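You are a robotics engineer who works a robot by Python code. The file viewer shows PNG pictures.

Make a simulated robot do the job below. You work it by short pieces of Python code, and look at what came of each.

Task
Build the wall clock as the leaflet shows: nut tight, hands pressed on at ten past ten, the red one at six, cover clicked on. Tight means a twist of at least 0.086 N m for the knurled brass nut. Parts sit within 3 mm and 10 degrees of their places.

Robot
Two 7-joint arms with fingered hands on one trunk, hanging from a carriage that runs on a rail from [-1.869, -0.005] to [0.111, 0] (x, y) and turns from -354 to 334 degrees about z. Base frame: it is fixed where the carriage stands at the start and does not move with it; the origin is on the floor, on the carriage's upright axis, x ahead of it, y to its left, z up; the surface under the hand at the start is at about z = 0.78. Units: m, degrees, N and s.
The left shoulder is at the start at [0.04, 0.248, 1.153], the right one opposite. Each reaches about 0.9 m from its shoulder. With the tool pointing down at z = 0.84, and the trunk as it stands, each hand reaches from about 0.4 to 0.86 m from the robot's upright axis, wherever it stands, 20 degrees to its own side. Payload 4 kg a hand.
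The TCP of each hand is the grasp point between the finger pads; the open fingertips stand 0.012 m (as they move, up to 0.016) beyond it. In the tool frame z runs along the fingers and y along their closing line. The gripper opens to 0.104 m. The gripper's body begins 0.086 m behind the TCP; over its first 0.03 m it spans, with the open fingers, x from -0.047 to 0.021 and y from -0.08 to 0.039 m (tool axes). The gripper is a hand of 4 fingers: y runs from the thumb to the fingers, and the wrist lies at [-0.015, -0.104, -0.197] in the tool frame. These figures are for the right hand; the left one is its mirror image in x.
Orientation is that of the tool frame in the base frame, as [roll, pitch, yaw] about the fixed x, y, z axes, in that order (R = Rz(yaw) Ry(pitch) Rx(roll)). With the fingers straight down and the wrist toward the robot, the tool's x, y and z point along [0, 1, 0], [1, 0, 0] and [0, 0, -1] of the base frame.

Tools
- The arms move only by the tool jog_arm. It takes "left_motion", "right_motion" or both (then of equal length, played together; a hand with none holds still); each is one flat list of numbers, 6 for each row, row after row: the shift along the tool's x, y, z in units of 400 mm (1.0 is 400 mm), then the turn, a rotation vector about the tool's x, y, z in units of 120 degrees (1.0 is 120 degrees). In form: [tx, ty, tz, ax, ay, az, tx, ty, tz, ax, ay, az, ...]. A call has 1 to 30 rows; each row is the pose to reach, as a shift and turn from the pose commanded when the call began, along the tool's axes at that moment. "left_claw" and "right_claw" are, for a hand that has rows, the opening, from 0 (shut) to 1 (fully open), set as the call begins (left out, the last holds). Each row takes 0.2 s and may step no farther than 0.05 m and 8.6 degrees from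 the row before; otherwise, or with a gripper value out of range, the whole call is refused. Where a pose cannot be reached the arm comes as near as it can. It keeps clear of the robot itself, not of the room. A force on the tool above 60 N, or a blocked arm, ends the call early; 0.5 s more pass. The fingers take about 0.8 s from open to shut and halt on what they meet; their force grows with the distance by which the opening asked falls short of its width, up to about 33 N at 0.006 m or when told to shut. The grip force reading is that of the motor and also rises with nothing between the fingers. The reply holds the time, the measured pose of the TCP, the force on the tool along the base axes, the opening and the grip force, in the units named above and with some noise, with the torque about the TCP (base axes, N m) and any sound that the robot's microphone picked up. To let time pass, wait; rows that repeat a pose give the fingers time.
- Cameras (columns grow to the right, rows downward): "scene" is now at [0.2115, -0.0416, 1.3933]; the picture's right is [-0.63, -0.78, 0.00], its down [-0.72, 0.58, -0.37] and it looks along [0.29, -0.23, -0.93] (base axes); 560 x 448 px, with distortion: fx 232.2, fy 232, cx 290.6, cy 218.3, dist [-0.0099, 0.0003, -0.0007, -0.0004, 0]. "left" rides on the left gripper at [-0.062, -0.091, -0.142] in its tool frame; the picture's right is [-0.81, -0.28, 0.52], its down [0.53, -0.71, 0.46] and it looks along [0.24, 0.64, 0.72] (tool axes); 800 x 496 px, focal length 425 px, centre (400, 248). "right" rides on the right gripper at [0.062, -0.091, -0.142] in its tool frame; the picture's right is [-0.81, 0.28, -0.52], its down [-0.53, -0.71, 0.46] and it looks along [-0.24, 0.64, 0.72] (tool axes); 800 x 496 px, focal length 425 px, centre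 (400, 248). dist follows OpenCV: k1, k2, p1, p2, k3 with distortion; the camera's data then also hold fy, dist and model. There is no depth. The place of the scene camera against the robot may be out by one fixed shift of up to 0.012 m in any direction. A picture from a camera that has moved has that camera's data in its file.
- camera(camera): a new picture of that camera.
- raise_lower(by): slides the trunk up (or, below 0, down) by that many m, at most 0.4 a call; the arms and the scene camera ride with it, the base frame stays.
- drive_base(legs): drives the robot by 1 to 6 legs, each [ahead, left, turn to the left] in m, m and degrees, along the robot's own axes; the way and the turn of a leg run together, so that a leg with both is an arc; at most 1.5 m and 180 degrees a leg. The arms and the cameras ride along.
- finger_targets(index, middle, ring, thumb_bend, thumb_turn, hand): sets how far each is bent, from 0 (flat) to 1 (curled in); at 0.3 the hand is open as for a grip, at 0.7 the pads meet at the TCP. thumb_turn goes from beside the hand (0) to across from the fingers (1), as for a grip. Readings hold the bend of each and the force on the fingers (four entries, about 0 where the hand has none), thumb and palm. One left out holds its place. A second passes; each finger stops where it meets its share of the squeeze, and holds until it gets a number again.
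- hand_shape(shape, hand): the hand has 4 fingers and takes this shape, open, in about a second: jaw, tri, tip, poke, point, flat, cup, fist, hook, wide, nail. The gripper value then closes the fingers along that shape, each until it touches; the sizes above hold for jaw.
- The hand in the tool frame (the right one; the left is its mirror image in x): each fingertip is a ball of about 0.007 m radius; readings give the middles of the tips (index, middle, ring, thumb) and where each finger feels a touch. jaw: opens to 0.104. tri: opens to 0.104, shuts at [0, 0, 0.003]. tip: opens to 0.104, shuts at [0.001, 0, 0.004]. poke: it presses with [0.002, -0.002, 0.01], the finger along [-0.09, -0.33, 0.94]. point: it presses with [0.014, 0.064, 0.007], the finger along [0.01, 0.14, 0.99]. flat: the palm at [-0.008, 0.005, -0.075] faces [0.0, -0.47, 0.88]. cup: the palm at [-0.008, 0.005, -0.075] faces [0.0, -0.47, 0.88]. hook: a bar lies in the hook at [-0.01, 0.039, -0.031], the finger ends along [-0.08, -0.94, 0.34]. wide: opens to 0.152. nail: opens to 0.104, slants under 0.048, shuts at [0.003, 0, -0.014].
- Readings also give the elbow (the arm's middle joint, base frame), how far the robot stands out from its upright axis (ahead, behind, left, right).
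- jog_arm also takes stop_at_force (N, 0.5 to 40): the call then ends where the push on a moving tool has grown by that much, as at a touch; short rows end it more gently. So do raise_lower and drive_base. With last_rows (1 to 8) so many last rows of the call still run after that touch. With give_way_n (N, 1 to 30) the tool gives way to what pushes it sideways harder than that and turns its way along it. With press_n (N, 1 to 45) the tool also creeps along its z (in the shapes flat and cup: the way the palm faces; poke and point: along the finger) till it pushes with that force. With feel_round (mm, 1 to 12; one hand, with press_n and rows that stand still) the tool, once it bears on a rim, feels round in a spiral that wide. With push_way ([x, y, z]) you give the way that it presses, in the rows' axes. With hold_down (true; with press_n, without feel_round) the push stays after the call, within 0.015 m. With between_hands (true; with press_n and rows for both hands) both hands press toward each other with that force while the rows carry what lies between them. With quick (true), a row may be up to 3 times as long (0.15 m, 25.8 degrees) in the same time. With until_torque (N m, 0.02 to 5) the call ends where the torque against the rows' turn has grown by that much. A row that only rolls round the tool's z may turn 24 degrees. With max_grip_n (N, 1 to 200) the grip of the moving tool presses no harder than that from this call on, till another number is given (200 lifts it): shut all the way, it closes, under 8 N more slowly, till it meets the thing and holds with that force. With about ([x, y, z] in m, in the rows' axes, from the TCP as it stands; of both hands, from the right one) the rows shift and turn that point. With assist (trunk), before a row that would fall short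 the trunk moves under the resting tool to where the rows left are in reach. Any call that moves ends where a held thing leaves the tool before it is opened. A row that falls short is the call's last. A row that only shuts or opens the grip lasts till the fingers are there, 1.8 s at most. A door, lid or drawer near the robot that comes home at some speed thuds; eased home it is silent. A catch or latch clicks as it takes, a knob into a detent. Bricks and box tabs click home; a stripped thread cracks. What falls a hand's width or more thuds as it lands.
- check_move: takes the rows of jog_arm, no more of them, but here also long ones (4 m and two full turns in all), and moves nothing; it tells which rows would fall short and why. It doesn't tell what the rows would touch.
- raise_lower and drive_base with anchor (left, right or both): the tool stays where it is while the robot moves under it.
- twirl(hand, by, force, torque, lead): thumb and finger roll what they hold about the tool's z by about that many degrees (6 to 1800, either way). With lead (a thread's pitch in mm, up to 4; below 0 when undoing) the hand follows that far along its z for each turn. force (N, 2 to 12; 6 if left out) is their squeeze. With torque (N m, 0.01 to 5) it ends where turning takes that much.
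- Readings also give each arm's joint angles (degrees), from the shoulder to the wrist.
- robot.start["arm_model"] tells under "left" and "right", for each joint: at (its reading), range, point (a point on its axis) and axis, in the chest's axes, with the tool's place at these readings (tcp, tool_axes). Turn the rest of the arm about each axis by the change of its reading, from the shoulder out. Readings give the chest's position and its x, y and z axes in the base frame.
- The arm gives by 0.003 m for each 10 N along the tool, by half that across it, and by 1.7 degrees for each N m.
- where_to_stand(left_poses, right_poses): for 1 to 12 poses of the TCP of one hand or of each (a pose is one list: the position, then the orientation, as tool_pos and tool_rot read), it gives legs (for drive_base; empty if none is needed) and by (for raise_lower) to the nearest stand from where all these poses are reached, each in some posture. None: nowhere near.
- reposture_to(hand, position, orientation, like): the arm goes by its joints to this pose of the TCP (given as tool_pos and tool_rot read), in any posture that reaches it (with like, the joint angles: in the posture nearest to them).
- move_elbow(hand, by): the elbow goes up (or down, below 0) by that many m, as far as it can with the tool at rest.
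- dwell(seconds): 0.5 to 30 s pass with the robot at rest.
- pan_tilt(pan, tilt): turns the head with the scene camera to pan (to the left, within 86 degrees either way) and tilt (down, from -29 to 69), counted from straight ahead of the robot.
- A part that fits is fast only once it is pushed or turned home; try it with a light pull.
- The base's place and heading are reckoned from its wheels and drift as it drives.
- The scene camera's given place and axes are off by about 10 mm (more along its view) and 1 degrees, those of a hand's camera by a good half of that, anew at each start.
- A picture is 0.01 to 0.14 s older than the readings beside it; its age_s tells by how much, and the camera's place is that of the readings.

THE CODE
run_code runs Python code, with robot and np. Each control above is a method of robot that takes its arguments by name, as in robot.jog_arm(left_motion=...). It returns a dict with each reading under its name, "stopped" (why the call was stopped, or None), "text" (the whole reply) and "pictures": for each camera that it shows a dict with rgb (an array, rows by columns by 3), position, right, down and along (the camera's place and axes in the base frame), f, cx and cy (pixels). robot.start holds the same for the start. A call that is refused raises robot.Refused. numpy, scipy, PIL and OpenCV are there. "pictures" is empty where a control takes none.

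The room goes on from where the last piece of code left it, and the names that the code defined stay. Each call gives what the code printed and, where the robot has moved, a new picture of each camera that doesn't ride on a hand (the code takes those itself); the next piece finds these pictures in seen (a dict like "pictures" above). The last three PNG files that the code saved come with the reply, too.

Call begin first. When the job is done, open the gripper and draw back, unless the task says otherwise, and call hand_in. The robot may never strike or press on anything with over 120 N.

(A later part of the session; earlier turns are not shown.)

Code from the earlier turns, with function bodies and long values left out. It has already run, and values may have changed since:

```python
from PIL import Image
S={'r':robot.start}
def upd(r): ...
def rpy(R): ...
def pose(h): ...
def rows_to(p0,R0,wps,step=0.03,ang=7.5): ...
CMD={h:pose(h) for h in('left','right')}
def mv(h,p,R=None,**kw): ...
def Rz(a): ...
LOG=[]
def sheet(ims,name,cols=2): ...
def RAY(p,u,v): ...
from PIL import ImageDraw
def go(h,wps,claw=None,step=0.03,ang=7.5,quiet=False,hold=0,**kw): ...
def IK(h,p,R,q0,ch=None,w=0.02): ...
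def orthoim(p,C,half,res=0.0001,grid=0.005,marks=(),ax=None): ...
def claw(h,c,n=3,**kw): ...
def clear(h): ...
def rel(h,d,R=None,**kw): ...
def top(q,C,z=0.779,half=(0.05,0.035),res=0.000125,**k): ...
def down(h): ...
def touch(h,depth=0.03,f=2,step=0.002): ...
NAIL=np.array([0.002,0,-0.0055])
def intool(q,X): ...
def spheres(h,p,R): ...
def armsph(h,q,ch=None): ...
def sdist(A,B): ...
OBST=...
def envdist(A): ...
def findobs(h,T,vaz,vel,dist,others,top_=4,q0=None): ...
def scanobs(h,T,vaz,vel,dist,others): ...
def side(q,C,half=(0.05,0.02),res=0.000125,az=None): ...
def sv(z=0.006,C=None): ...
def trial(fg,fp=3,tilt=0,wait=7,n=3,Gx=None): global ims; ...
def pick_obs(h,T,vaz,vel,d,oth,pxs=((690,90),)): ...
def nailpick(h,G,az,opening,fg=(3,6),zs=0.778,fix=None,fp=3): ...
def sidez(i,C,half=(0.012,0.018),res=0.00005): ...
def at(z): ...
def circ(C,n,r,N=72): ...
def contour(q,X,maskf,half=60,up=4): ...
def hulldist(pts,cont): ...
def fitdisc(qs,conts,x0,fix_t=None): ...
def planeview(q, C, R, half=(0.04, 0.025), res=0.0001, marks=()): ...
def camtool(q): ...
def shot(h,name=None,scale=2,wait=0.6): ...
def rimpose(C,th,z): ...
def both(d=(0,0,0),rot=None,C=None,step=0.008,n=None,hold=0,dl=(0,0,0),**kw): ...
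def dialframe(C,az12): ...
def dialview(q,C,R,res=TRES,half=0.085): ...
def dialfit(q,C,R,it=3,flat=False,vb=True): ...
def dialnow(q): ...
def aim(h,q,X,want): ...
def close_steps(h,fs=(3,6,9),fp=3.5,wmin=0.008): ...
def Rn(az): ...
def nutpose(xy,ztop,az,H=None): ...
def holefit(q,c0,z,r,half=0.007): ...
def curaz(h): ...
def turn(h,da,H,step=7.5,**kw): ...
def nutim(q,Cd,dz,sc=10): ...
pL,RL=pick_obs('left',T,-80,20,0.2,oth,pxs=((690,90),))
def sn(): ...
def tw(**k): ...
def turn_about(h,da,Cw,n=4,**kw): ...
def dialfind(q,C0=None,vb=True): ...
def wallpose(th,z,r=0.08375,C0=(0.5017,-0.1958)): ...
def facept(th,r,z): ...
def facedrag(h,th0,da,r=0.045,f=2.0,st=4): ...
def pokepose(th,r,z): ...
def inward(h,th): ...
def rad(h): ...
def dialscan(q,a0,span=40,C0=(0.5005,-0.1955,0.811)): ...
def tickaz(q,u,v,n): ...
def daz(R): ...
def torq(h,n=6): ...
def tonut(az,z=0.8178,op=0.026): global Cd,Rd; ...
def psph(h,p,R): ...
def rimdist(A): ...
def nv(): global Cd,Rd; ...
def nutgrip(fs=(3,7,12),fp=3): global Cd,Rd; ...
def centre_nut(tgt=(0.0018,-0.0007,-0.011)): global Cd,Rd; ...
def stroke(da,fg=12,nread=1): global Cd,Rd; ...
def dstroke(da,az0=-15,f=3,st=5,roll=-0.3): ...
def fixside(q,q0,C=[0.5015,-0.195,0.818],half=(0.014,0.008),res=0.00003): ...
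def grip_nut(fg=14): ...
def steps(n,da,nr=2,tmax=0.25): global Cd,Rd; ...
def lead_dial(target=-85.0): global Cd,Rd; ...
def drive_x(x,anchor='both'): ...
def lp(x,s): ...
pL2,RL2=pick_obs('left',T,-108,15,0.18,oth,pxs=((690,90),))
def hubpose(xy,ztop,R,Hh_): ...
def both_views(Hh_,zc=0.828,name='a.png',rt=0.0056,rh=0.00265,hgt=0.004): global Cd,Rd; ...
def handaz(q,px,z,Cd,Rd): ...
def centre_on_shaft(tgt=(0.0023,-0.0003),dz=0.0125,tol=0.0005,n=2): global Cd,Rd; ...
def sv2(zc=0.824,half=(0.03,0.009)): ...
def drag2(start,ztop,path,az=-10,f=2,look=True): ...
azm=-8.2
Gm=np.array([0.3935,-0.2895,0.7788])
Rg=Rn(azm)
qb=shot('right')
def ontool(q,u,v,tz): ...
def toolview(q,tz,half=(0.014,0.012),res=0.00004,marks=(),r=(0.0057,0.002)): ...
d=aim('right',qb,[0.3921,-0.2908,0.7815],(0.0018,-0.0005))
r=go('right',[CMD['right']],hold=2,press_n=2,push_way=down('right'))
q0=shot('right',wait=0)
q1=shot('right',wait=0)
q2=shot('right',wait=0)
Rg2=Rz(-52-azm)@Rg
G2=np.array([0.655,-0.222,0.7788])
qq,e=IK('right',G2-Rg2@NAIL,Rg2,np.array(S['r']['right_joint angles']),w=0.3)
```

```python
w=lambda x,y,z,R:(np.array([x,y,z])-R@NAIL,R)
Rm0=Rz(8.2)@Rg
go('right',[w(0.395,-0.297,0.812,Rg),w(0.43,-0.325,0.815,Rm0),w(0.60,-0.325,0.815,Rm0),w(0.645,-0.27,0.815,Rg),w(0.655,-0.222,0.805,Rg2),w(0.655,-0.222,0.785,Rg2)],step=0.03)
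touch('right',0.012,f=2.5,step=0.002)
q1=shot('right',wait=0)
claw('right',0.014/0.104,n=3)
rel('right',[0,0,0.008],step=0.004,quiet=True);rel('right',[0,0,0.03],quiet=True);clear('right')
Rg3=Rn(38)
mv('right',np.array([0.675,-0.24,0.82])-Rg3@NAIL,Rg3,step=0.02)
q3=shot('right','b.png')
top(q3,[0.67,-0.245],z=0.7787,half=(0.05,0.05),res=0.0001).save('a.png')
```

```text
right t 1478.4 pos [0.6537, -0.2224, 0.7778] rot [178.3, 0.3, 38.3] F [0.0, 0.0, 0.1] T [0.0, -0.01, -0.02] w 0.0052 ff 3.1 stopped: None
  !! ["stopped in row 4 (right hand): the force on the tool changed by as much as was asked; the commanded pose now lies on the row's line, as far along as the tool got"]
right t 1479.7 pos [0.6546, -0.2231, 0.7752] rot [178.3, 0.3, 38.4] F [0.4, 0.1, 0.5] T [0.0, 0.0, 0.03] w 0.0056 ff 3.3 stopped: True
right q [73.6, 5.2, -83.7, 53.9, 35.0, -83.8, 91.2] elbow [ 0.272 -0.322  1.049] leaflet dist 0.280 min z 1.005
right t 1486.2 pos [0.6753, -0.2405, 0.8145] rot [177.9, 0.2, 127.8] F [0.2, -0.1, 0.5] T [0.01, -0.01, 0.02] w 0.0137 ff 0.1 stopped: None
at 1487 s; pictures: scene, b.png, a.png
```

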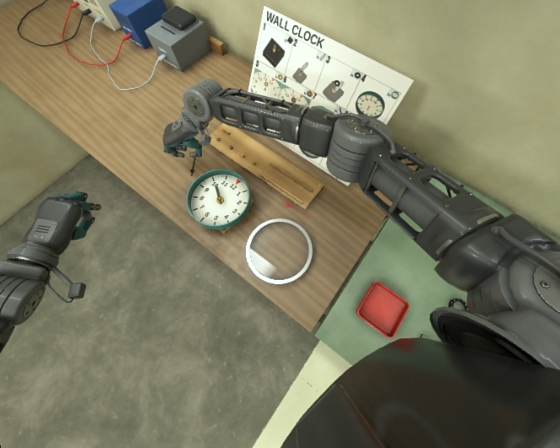

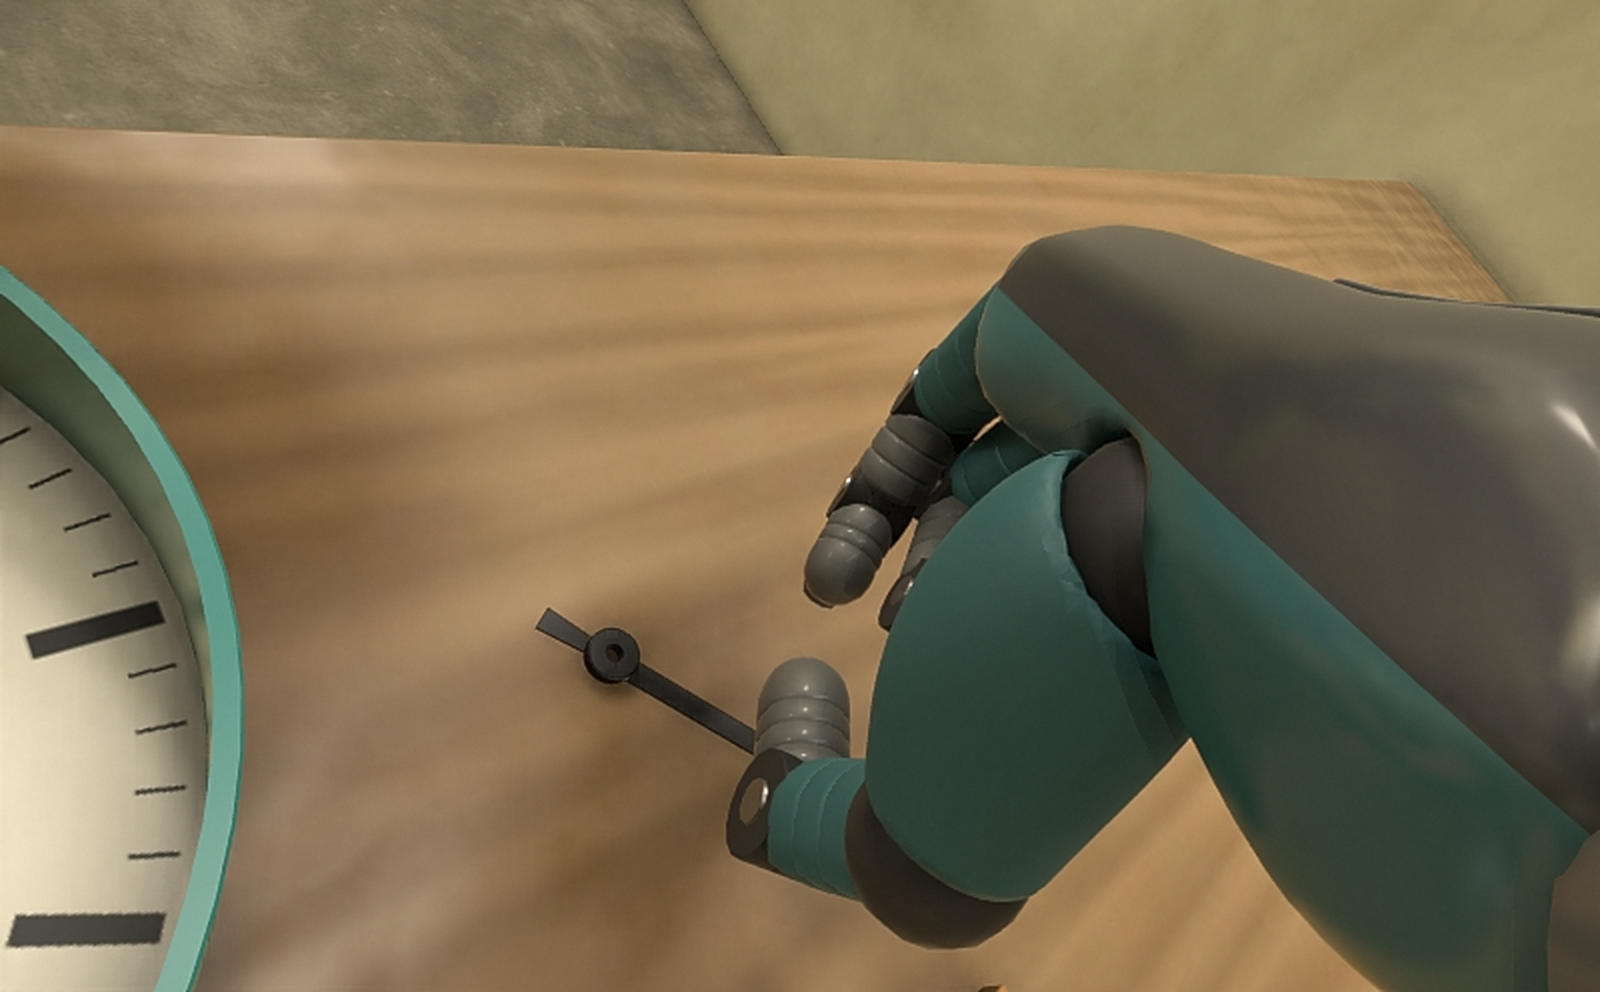

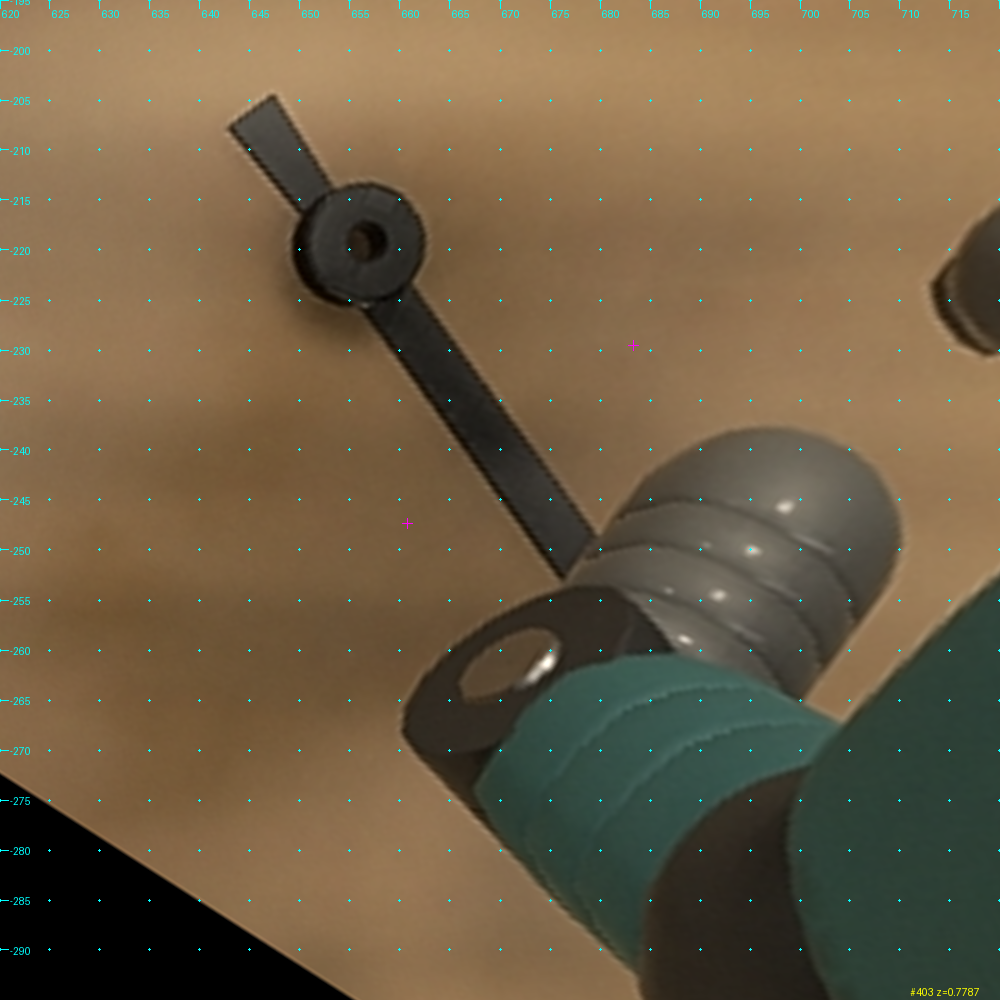

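```python
azb=-53.7;Gm=np.array([0.6555,-0.2197,0.7777]);Rg=Rn(azb+90)
claw('right',0.014/0.104,n=1,max_grip_n=10)
mv('right',Gm+[0,0,0.025]-Rg@NAIL,Rg,step=0.015,quiet=True)
mv('right',Gm+[0,0,0.008]-Rg@NAIL,Rg,step=0.008);clear('right')
qb=shot('right')
tz=intool(qb,[Gm[0],Gm[1],0.7815])[2];print(tz)
toolview(qb,tz,half=(0.016,0.022),marks=[(0.0026,-0.0008)]).save('a.png')
Rpl=Rz(-150.3-azb)@Rg
qq,e=IK('right',np.array([0.502,-0.196,0.825]),Rpl,np.array(S['r']['right_joint angles']),w=0.3);print(qq.round(),e)
oth=[spheres('right',np.array([0.502,-0.196,0.825]),Rpl),armsph('right',qq)]
T=[0.5015,-0.195,0.827]
for vaz in (-108,-115,-122): pick_obs('left',T,vaz,13,0.18,oth,pxs=((690,90),))
```

```text
right t 1489.4 pos [0.6539, -0.2204, 0.7799] rot [177.9, 0.2, 126.1] F [0.4, 0.0, 0.2] T [0.03, -0.02, 0.01] w 0.0137 ff 0.0 stopped: None
right q [68.5, 18.9, -77.3, 54.2, 83.6, -45.1, -21.4] elbow [ 0.238 -0.394  1.03 ] leaflet dist 0.210 min z 0.973
-0.0013097726337327233
[  90.   18. -109.   95.   57.  -95.  128.] 0.039147508401295
env 0.049 oth 0.047 [ 0.626 -0.193  0.883] [130. -29.   2.] cam [ 0.556 -0.028  0.867] [ 54.  23. -62.  65. -34.  38.  58.] 0.0
env 0.047 oth 0.048 [ 0.627 -0.208  0.878] [131. -27.  -5.] cam [ 0.576 -0.036  0.867] [ 59.  17. -66.  53. -30.  48.  57.] 0.0
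env 0.044 oth 0.047 [ 0.628 -0.223  0.871] [132. -24. -12.] cam [ 0.594 -0.046  0.867] [ 65.   8. -71.  35. -26.  61.  56.] 0.0
at 1490 s; pictures: scene, a.png
```

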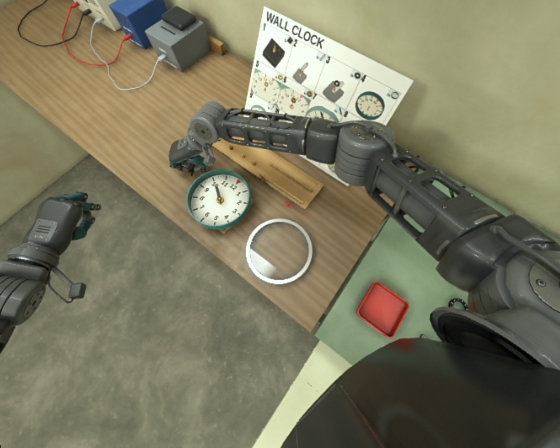

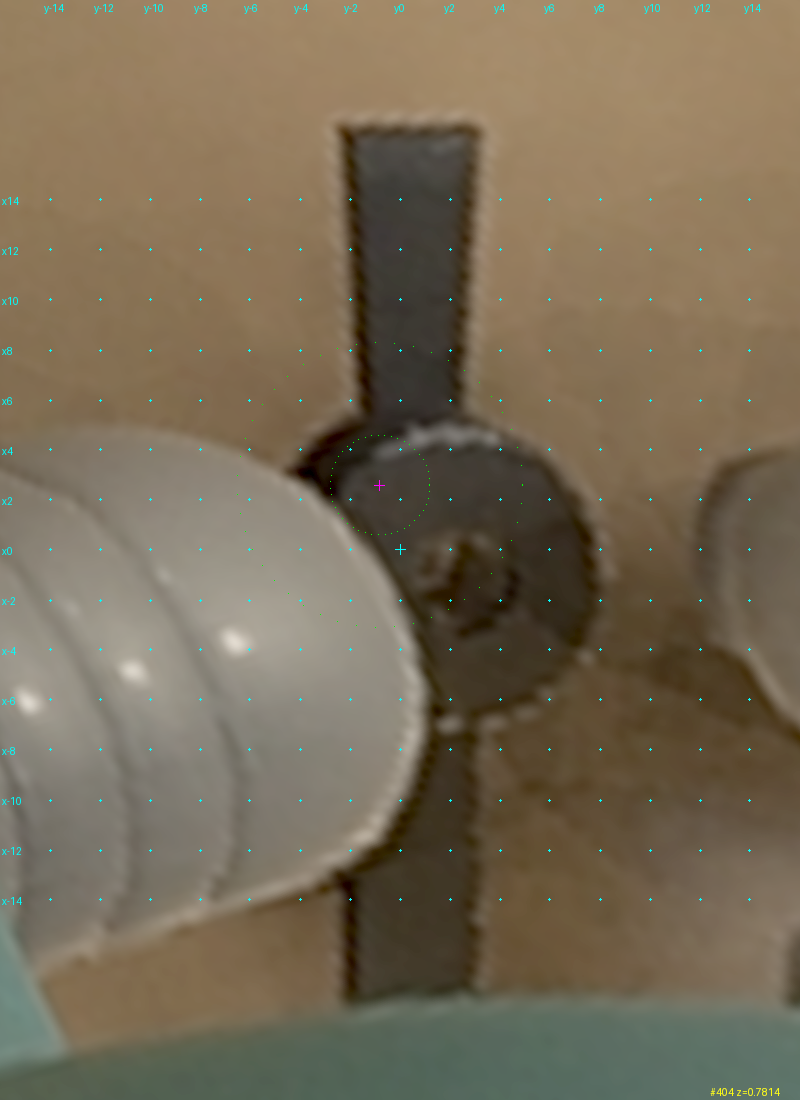

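```python
import inspect
print(pose('right'), pose('left'))
```

```text
(array([ 0.6541, -0.2206,  0.7802]), array([[-0.5892,  0.8074,  0.0317],
       [ 0.808 ,  0.5889,  0.0188],
       [-0.0035,  0.0366, -0.9993]])) (array([0.6635, 0.0112, 0.9141]), array([[ 0.8387,  0.2802,  0.467 ],
       [ 0.4862, -0.7715, -0.4103],
       [ 0.2453,  0.5712, -0.7833]]))
at 1490 s; pictures: none, as the robot has not moved
```

```python
d=CMD['right'][1]@np.array([-0.0038,0.0034,0]);d[2]=0
rel('right',d,step=0.003,hold=1)
qb=shot('right',wait=0.4)
a=toolview(qb,-0.0013,marks=[(0.0026,-0.0008)])
b=Image.fromarray(qb['rgb'])
sheet([a,b],'a.png',2)
```

```text
right t 1490.6 pos [0.6596, -0.2224, 0.7793] rot [177.9, 0.2, 126.1] F [0.1, -0.3, 0.1] T [0.02, -0.02, 0.01] w 0.0137 ff 0.0 stopped: None
at 1491 s; pictures: scene, a.png
```

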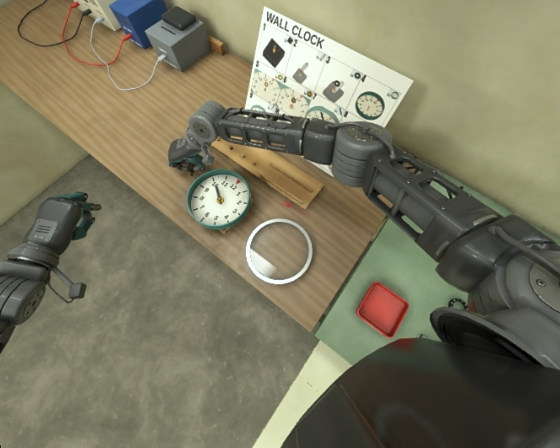

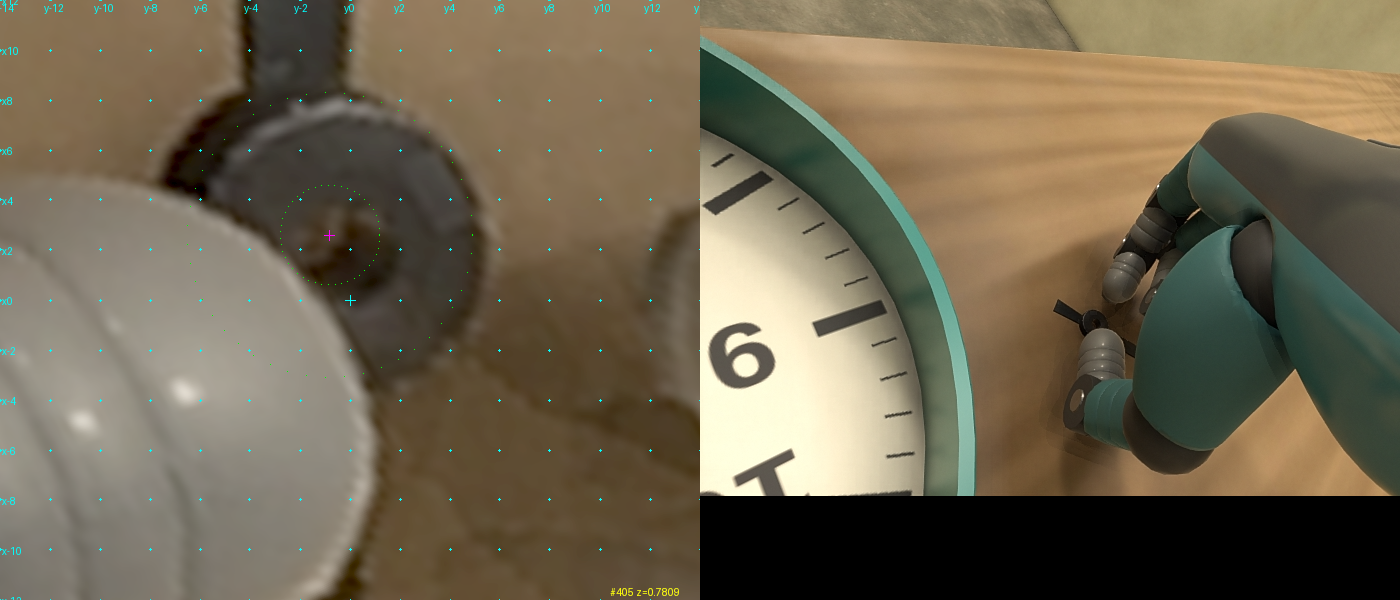

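```python
r=touch('right',0.012,1.5,0.002)
q=shot('right',wait=0.2)
zt=0.7814
tz=(q['tR'].T@(np.array([q['tp'][0],q['tp'][1],zt])-q['tp']))[2];print(tz)
a=toolview(q,tz,marks=[(0.0026,-0.0008)])
sheet([a,Image.fromarray(q['rgb'])],'a.png',2)
```

```text
!! ["stopped in row 5 (right hand): the force on the tool changed by as much as was asked; the commanded pose now lies on the row's line, as far along as the tool got"]
right t 1492.5 pos [0.6606, -0.2228, 0.7731] rot [177.9, 0.2, 126.1] F [1.0, -0.5, -0.5] T [0.0, 0.02, 0.02] w 0.0138 ff 0.2 stopped: True
-0.007846775188586433
at 1493 s; pictures: scene, a.png
```

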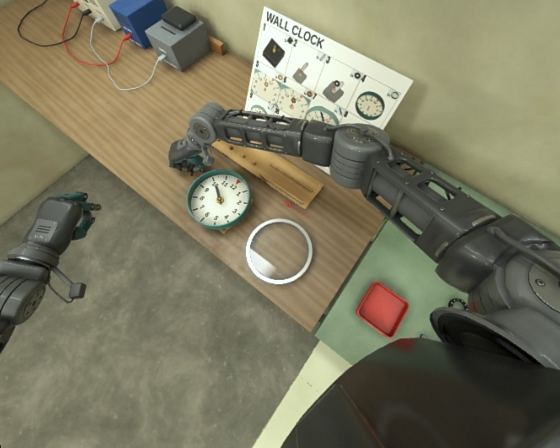

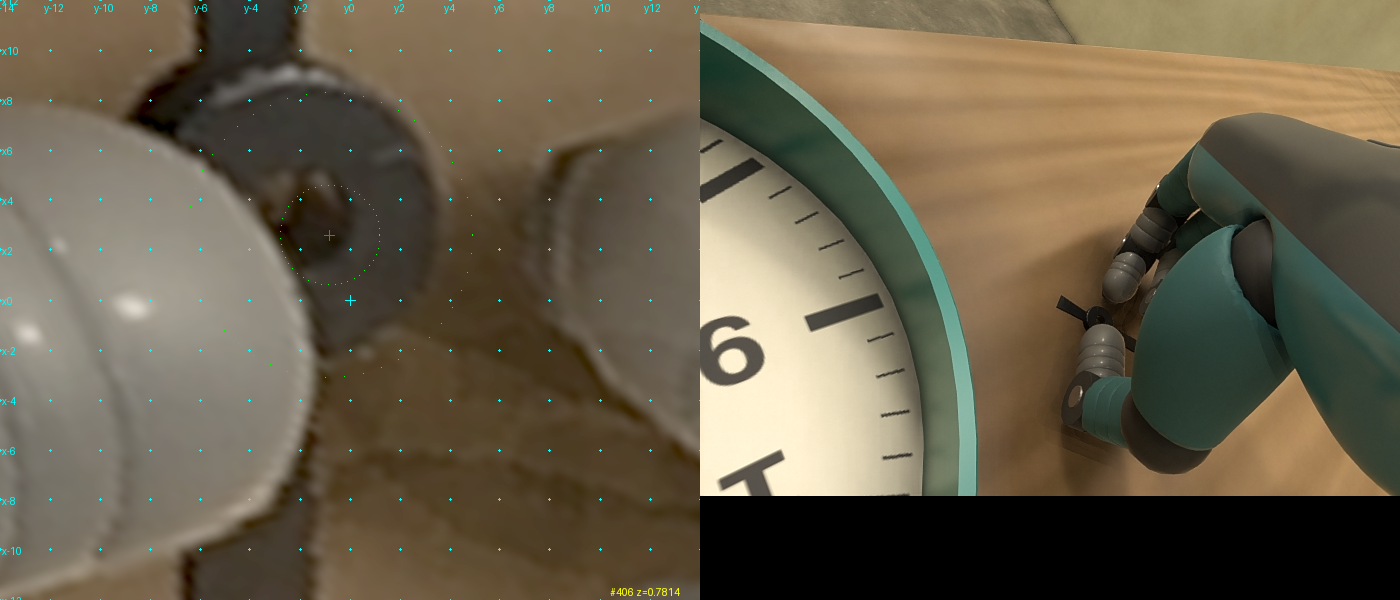

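```python
r=go('right',[CMD['right']],hold=4,press_n=3,quiet=False)
ok=close_steps('right',(3,6),3.0,0.002);print(ok)
q=shot('right',wait=0)
tz=(q['tR'].T@(np.array([q['tp'][0],q['tp'][1],zt])-q['tp']))[2];print(tz)
a=toolview(q,tz,marks=[(0.0026,-0.0008)])
for k in range(2):
    rel('right',[0,0,0.004],step=0.002,quiet=True)
r=rel('right',[0,0,0.006],step=0.003)
q2=shot('right',wait=0.2)
b=toolview(q2,tz,marks=[(0.0026,-0.0008)])
sheet([a,b,Image.fromarray(q2['rgb'])],'a.png',2)
```

```text
right t 1494.2 pos [0.6597, -0.2216, 0.7732] rot [177.8, 0.2, 125.9] F [-0.1, -0.3, 3.0] T [-0.01, 0.01, 0.01] w 0.0139 ff 0.1 stopped: None
w 0.0066 [3.4, 0.0, 0.0, 0.1, 2.6, 0.0]
w 0.0063 [6.8, 0.0, 0.0, 0.0, 5.7, 0.0]
True
-0.008067396160424636
right t 1500.1 pos [0.6606, -0.2213, 0.7863] rot [178.0, 0.2, 126.0] F [0.5, -0.2, 0.8] T [0.04, 0.0, 0.0] w 0.0054 ff 6.0 stopped: None
at 1501 s; pictures: scene, a.png
```

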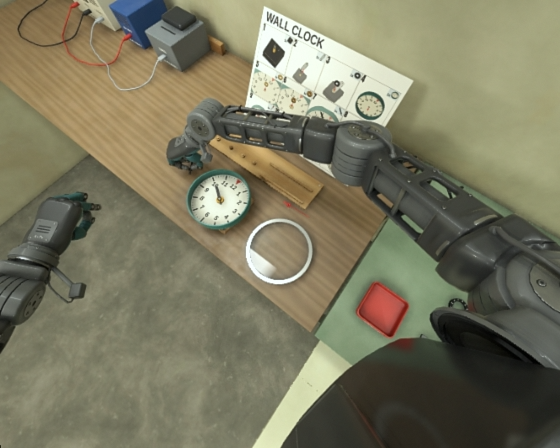

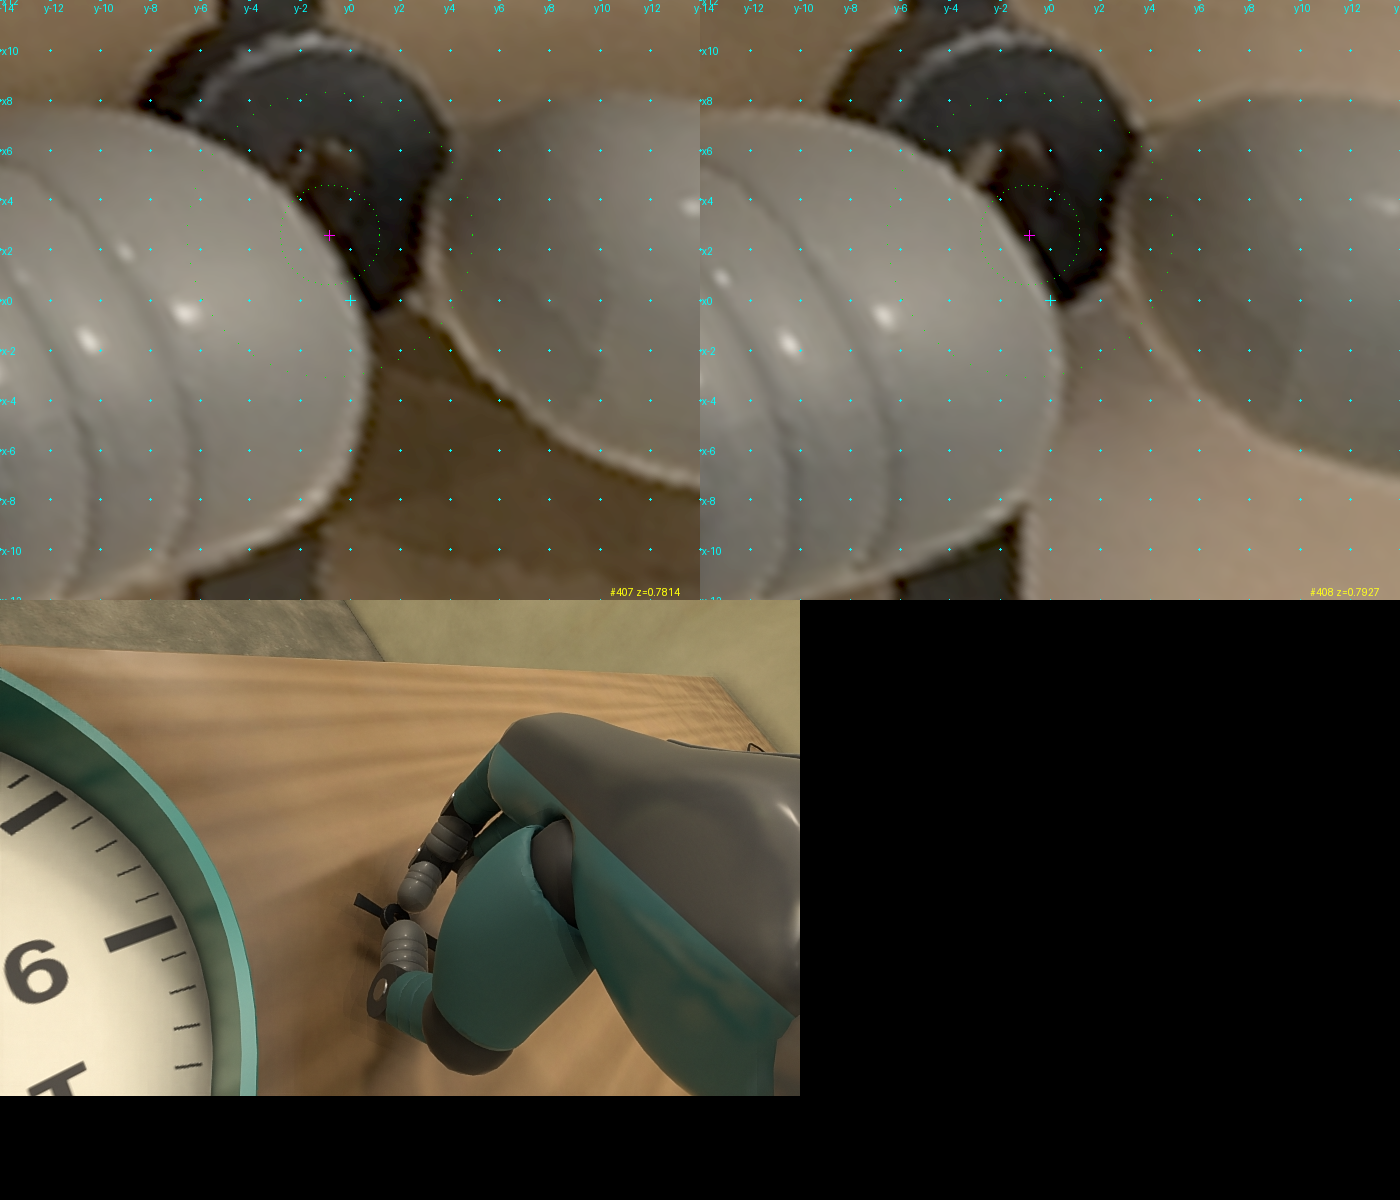

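```python
ims=[toolview(q2,-0.008,marks=[(0.0048,-0.0016)])]
for k in range(2):
    r=upd(robot.dwell(seconds=4));print(r['right_grip_width'],r['right_finger forces'])
q3=shot('right',wait=0)
ims.append(toolview(q3,-0.008,marks=[(0.0048,-0.0016)]))
sheet(ims,'a.png',2)
im=toolview(q3,-0.005,half=(0.03,0.04),res=0.0001);im.save('b.png')
print(rpy(Rpl), curaz('right'))
```

```text
0.0054 [4.9, 0.0, 0.1, 0.0, 4.7, 0.1]
0.0054 [4.8, 0.1, 0.1, 0.0, 4.8, 0.0]
[178.2   0.   29.7] 35.90768320934756
at 1509 s; pictures: scene, a.png, b.png
```

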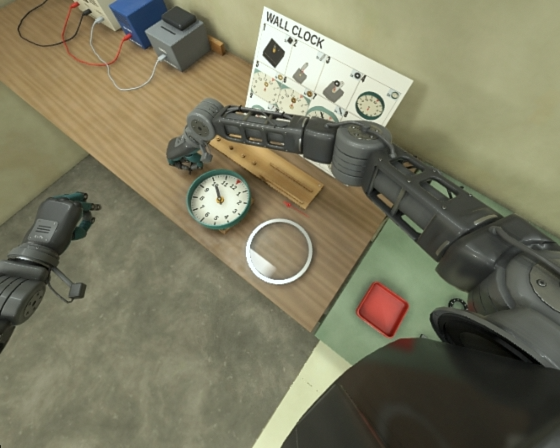

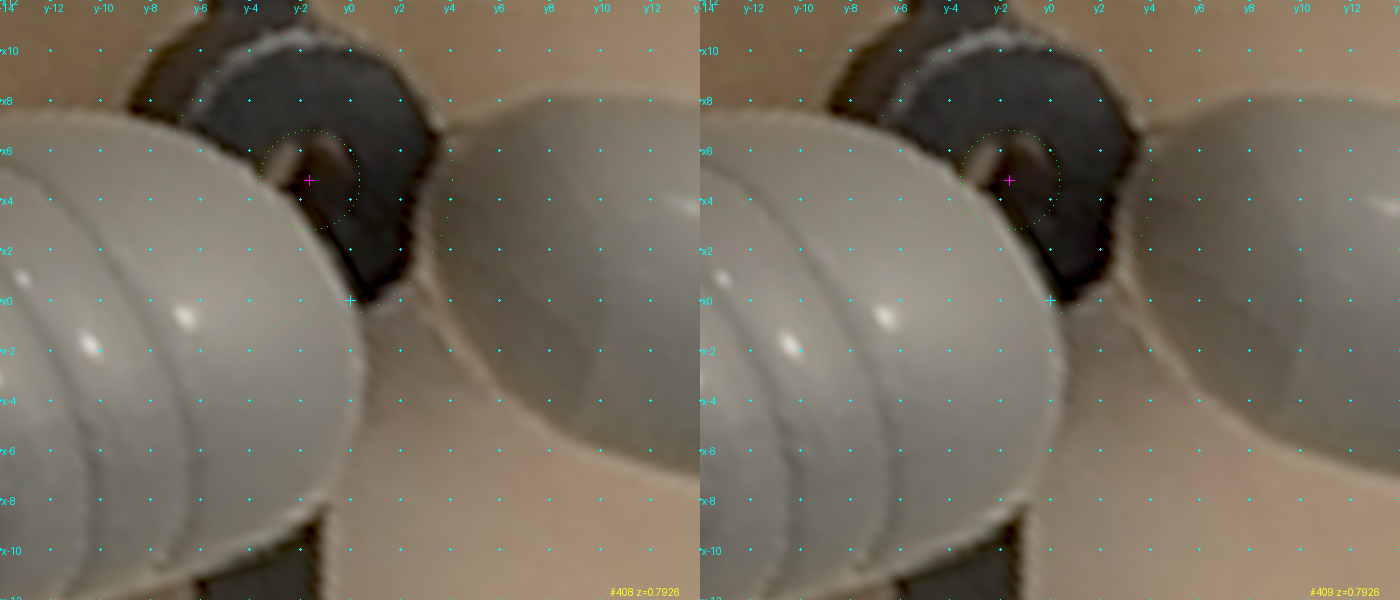

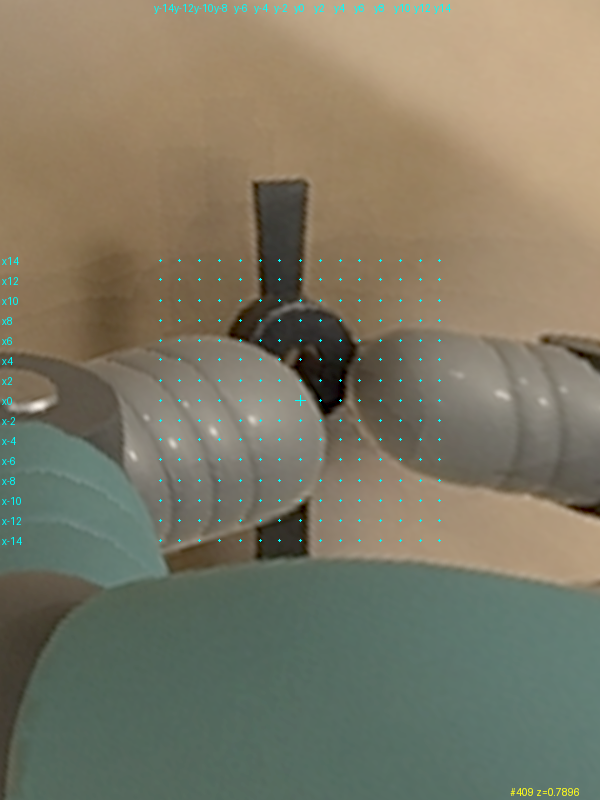

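```python
Hm=np.array([0.0048,-0.0015,-0.008])
p,R=CMD['right']
rel('right',[0,0,0.852-p[2]],step=0.01,quiet=True)
Rpl=Rn(-60.0)
pt,_=hubpose((0.5017,-0.196),0.860,Rpl,Hm)
p,R=CMD['right'];C0=p+R@Hm;C1=pt+Rpl@Hm
w=[]
n=16
for k in range(1,n+1):
    Rk=Rz(-96*k/n)@R if k<n else Rpl
    Ck=C0+(C1-C0)*k/n
    w.append((Ck-Rk@Hm,Rk))
r=go('right',w,ang=8)
print(r['right_joint angles'],r['right_finger forces'])
q=shot('right',wait=0.3)
sheet([toolview(q,-0.008,marks=[(0.0048,-0.0015)]),Image.fromarray(q['rgb'])],'a.png',2)
```

```text
right t 1514.0 pos [0.4995, -0.2003, 0.851] rot [178.1, 0.2, 30.3] F [0.2, -0.1, -0.3] T [-0.02, 0.02, -0.04] w 0.0055 ff 6.5 stopped: None
[69.3, 21.0, -81.2, 97.3, 35.6, -111.6, 112.5] [4.9, 0.0, 0.0, 0.0, 5.0, 0.1]
at 1515 s; pictures: scene, a.png
```

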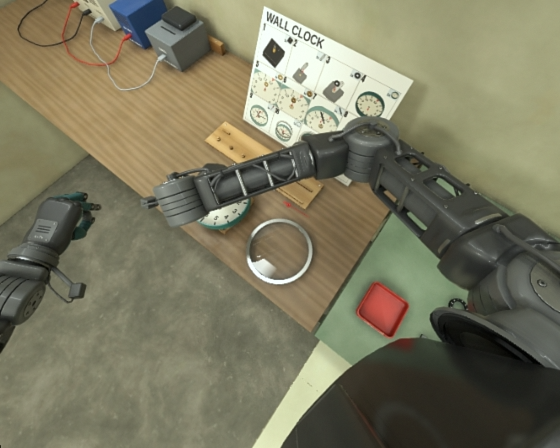

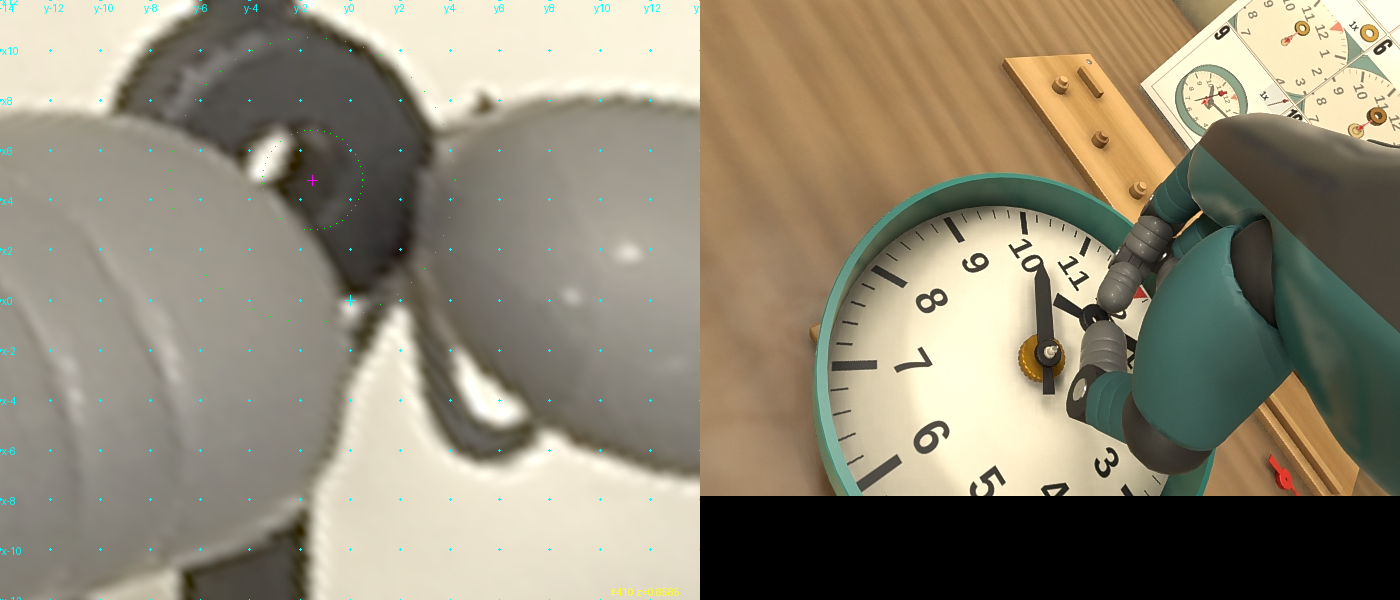

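```python
print(pL,rpy(RL),pL2,rpy(RL2))
```

```text
[ 0.6143 -0.1083  0.8453] [143.8681 -14.4479  30.304 ] [ 0.634  -0.1908  0.8555] [136.6638 -18.7204   2.3429]
at 1515 s; pictures: none, as the robot has not moved
```

```python
p,R=CMD['right'];qr_=np.array(S['r']['right_joint angles'])
oth=[spheres('right',p,R),spheres('right',p-[0,0,0.035],R),armsph('right',qr_)]
print(OBST)
for vaz in (-108,-115,-125,-140,-155):
    print(vaz,end=' ');pick_obs('left',[0.5015,-0.195,0.827],vaz,13,0.18,oth,pxs=((690,90),))
for nm,(a,b) in dict(pL=(pL,RL),pL2=(pL2,RL2)).items():
    A=spheres('left',a,b);print(nm,envdist(A),[round(sdist(A,o),3) for o in oth])
```

```text
{'dial': (0.5015, -0.194, 0.087, 0.836), 'cover': (0.285, -0.185, 0.092, 0.795), 'stand': (0.501, -0.194, 0.09, 0.808), 'shaft': (0.501, -0.194, 0.006, 0.83)}
-108 env 0.045 oth 0.050 [ 0.63  -0.192  0.873] [132. -25.   2.] cam [ 0.556 -0.028  0.867] [ 55.  22. -63.  64. -35.  37.  64.] 0.0
-115 env 0.043 oth 0.049 [ 0.631 -0.207  0.868] [133. -22.  -5.] cam [ 0.576 -0.036  0.867] [ 60.  16. -67.  51. -31.  48.  62.] 0.0
-125 env 0.043 oth 0.045 [ 0.628 -0.229  0.866] [133. -21. -14.] cam [ 0.602 -0.051  0.867] [ 68.   1. -72.  20. -25.  69.  55.] 0.4
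-140 env 0.042 oth 0.043 [ 0.617 -0.261  0.857] [135. -18. -29.] cam [ 0.636 -0.082  0.867] [ 71.  -7. -78.  11. -24.  75.  56.] 34.6
-155 env 0.040 oth 0.039 [ 0.6   -0.288  0.843] [137. -12. -43.] cam [ 0.66  -0.121  0.867] [ 72. -10. -84.  11. -24.  76.  59.] 66.5
pL 0.04677441998630329 [np.float64(0.048), np.float64(0.028), np.float64(0.153)]
pL2 0.040202938610093525 [np.float64(0.059), np.float64(0.064), np.float64(0.166)]
at 1515 s; pictures: none, as the robot has not moved
```

```python
p0,R0=CMD['left']
wp=[(np.array([0.66,-0.15,0.90]),RL2),(pL2,RL2)]
rows=rows_to(p0,R0,wp,0.02,7)
print(min(min(sdist(spheres('left',a,b),o) for o in oth) for a,b in rows),min(envdist(spheres('left',a,b)) for a,b in rows))
r=go('left',wp,step=0.02);print(r['left_joint angles'])
Hm=np.array([0.0048,-0.002,-0.008])
rel('right',[0,0,-0.018],step=0.004)
qr,ql=both_views(Hm,0.832,rh=0.002)
Image.fromarray(ql['rgb']).save('b.png')
```

```text
0.059310438432469456 0.040202938610093525
left t 1517.6 pos [0.6331, -0.1939, 0.8544] rot [136.6, -18.5, 2.4] F [0.2, 0.4, -0.5] T [0.01, 0.01, 0.02] w 0.0003 ff 0.1 stopped: None
[87.7, 19.3, -124.3, 62.3, 46.1, 37.3, 29.5]
right t 1519.0 pos [0.4983, -0.1997, 0.8337] rot [178.1, 0.3, 30.4] F [-0.2, 0.7, -0.2] T [0.04, 0.0, 0.01] w 0.0054 ff 6.0 stopped: None
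dial [ 0.5017 -0.1961  0.8098] 12 at az -89.6 normal [-0.15  0.12] n 6 rms 0.03
hub top [ 0.502  -0.1983  0.8404] hub-axis mm [ 0.2457 -2.2166 30.5819]
at 1520 s; pictures: scene, a.png, b.png
```

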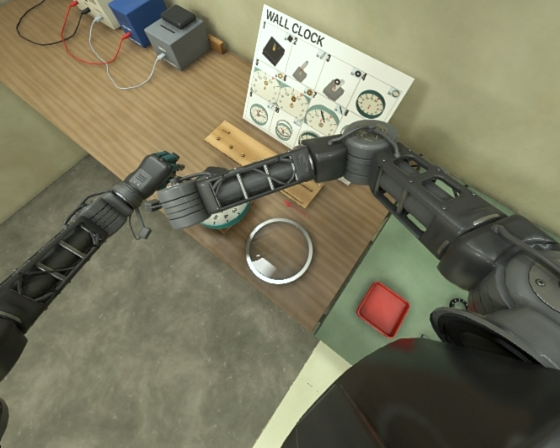

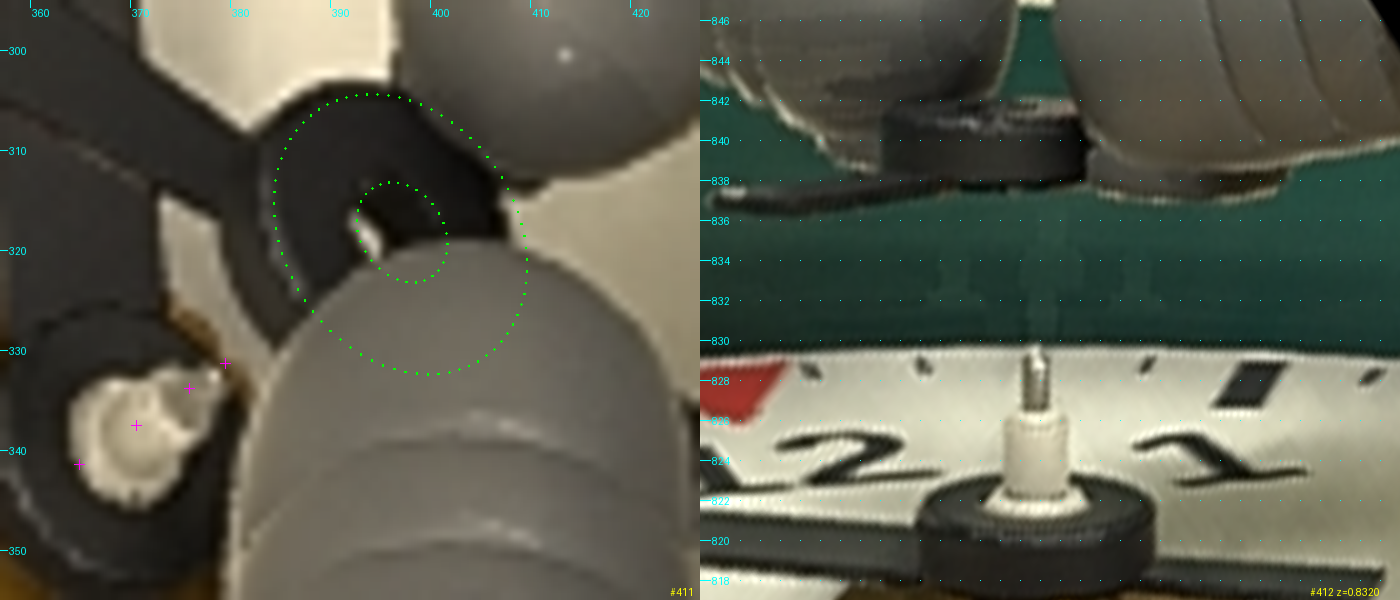

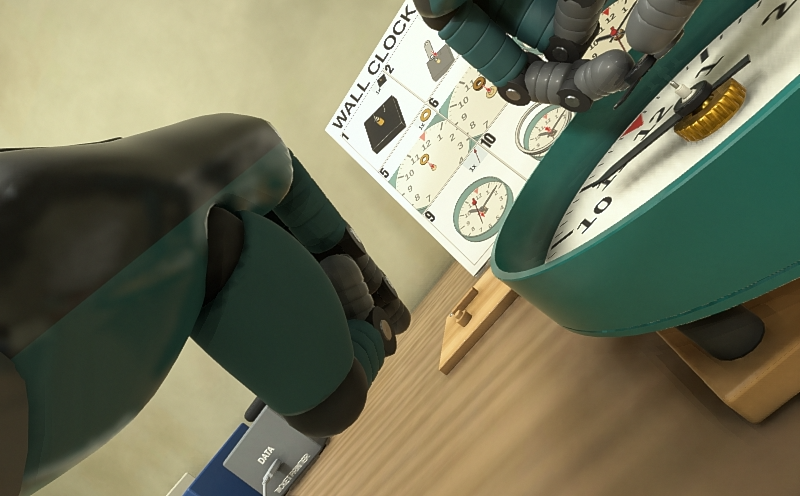

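```python
Hm=np.array([0.0053,-0.0018,-0.008])
rel('right',[-0.0010,0.0018,-0.005],step=0.002,hold=1)
qr,ql=both_views(Hm,0.828,rh=0.002)
sidez(ql,[0.5015,-0.195,0.828],(0.04,0.012),0.00005).save('b.png')
```

```text
right t 1520.6 pos [0.4979, -0.1974, 0.8285] rot [178.2, 0.3, 30.4] F [0.6, -0.1, 0.6] T [0.04, -0.01, 0.02] w 0.0054 ff 5.9 stopped: None
dial [ 0.5018 -0.1964  0.8098] 12 at az -89.8 normal [-0.1   0.22] n 7 rms 0.04
hub top [ 0.5014 -0.1969  0.8357] hub-axis mm [-0.4635 -0.5513 25.8418]
at 1521 s; pictures: scene, a.png, b.png
```

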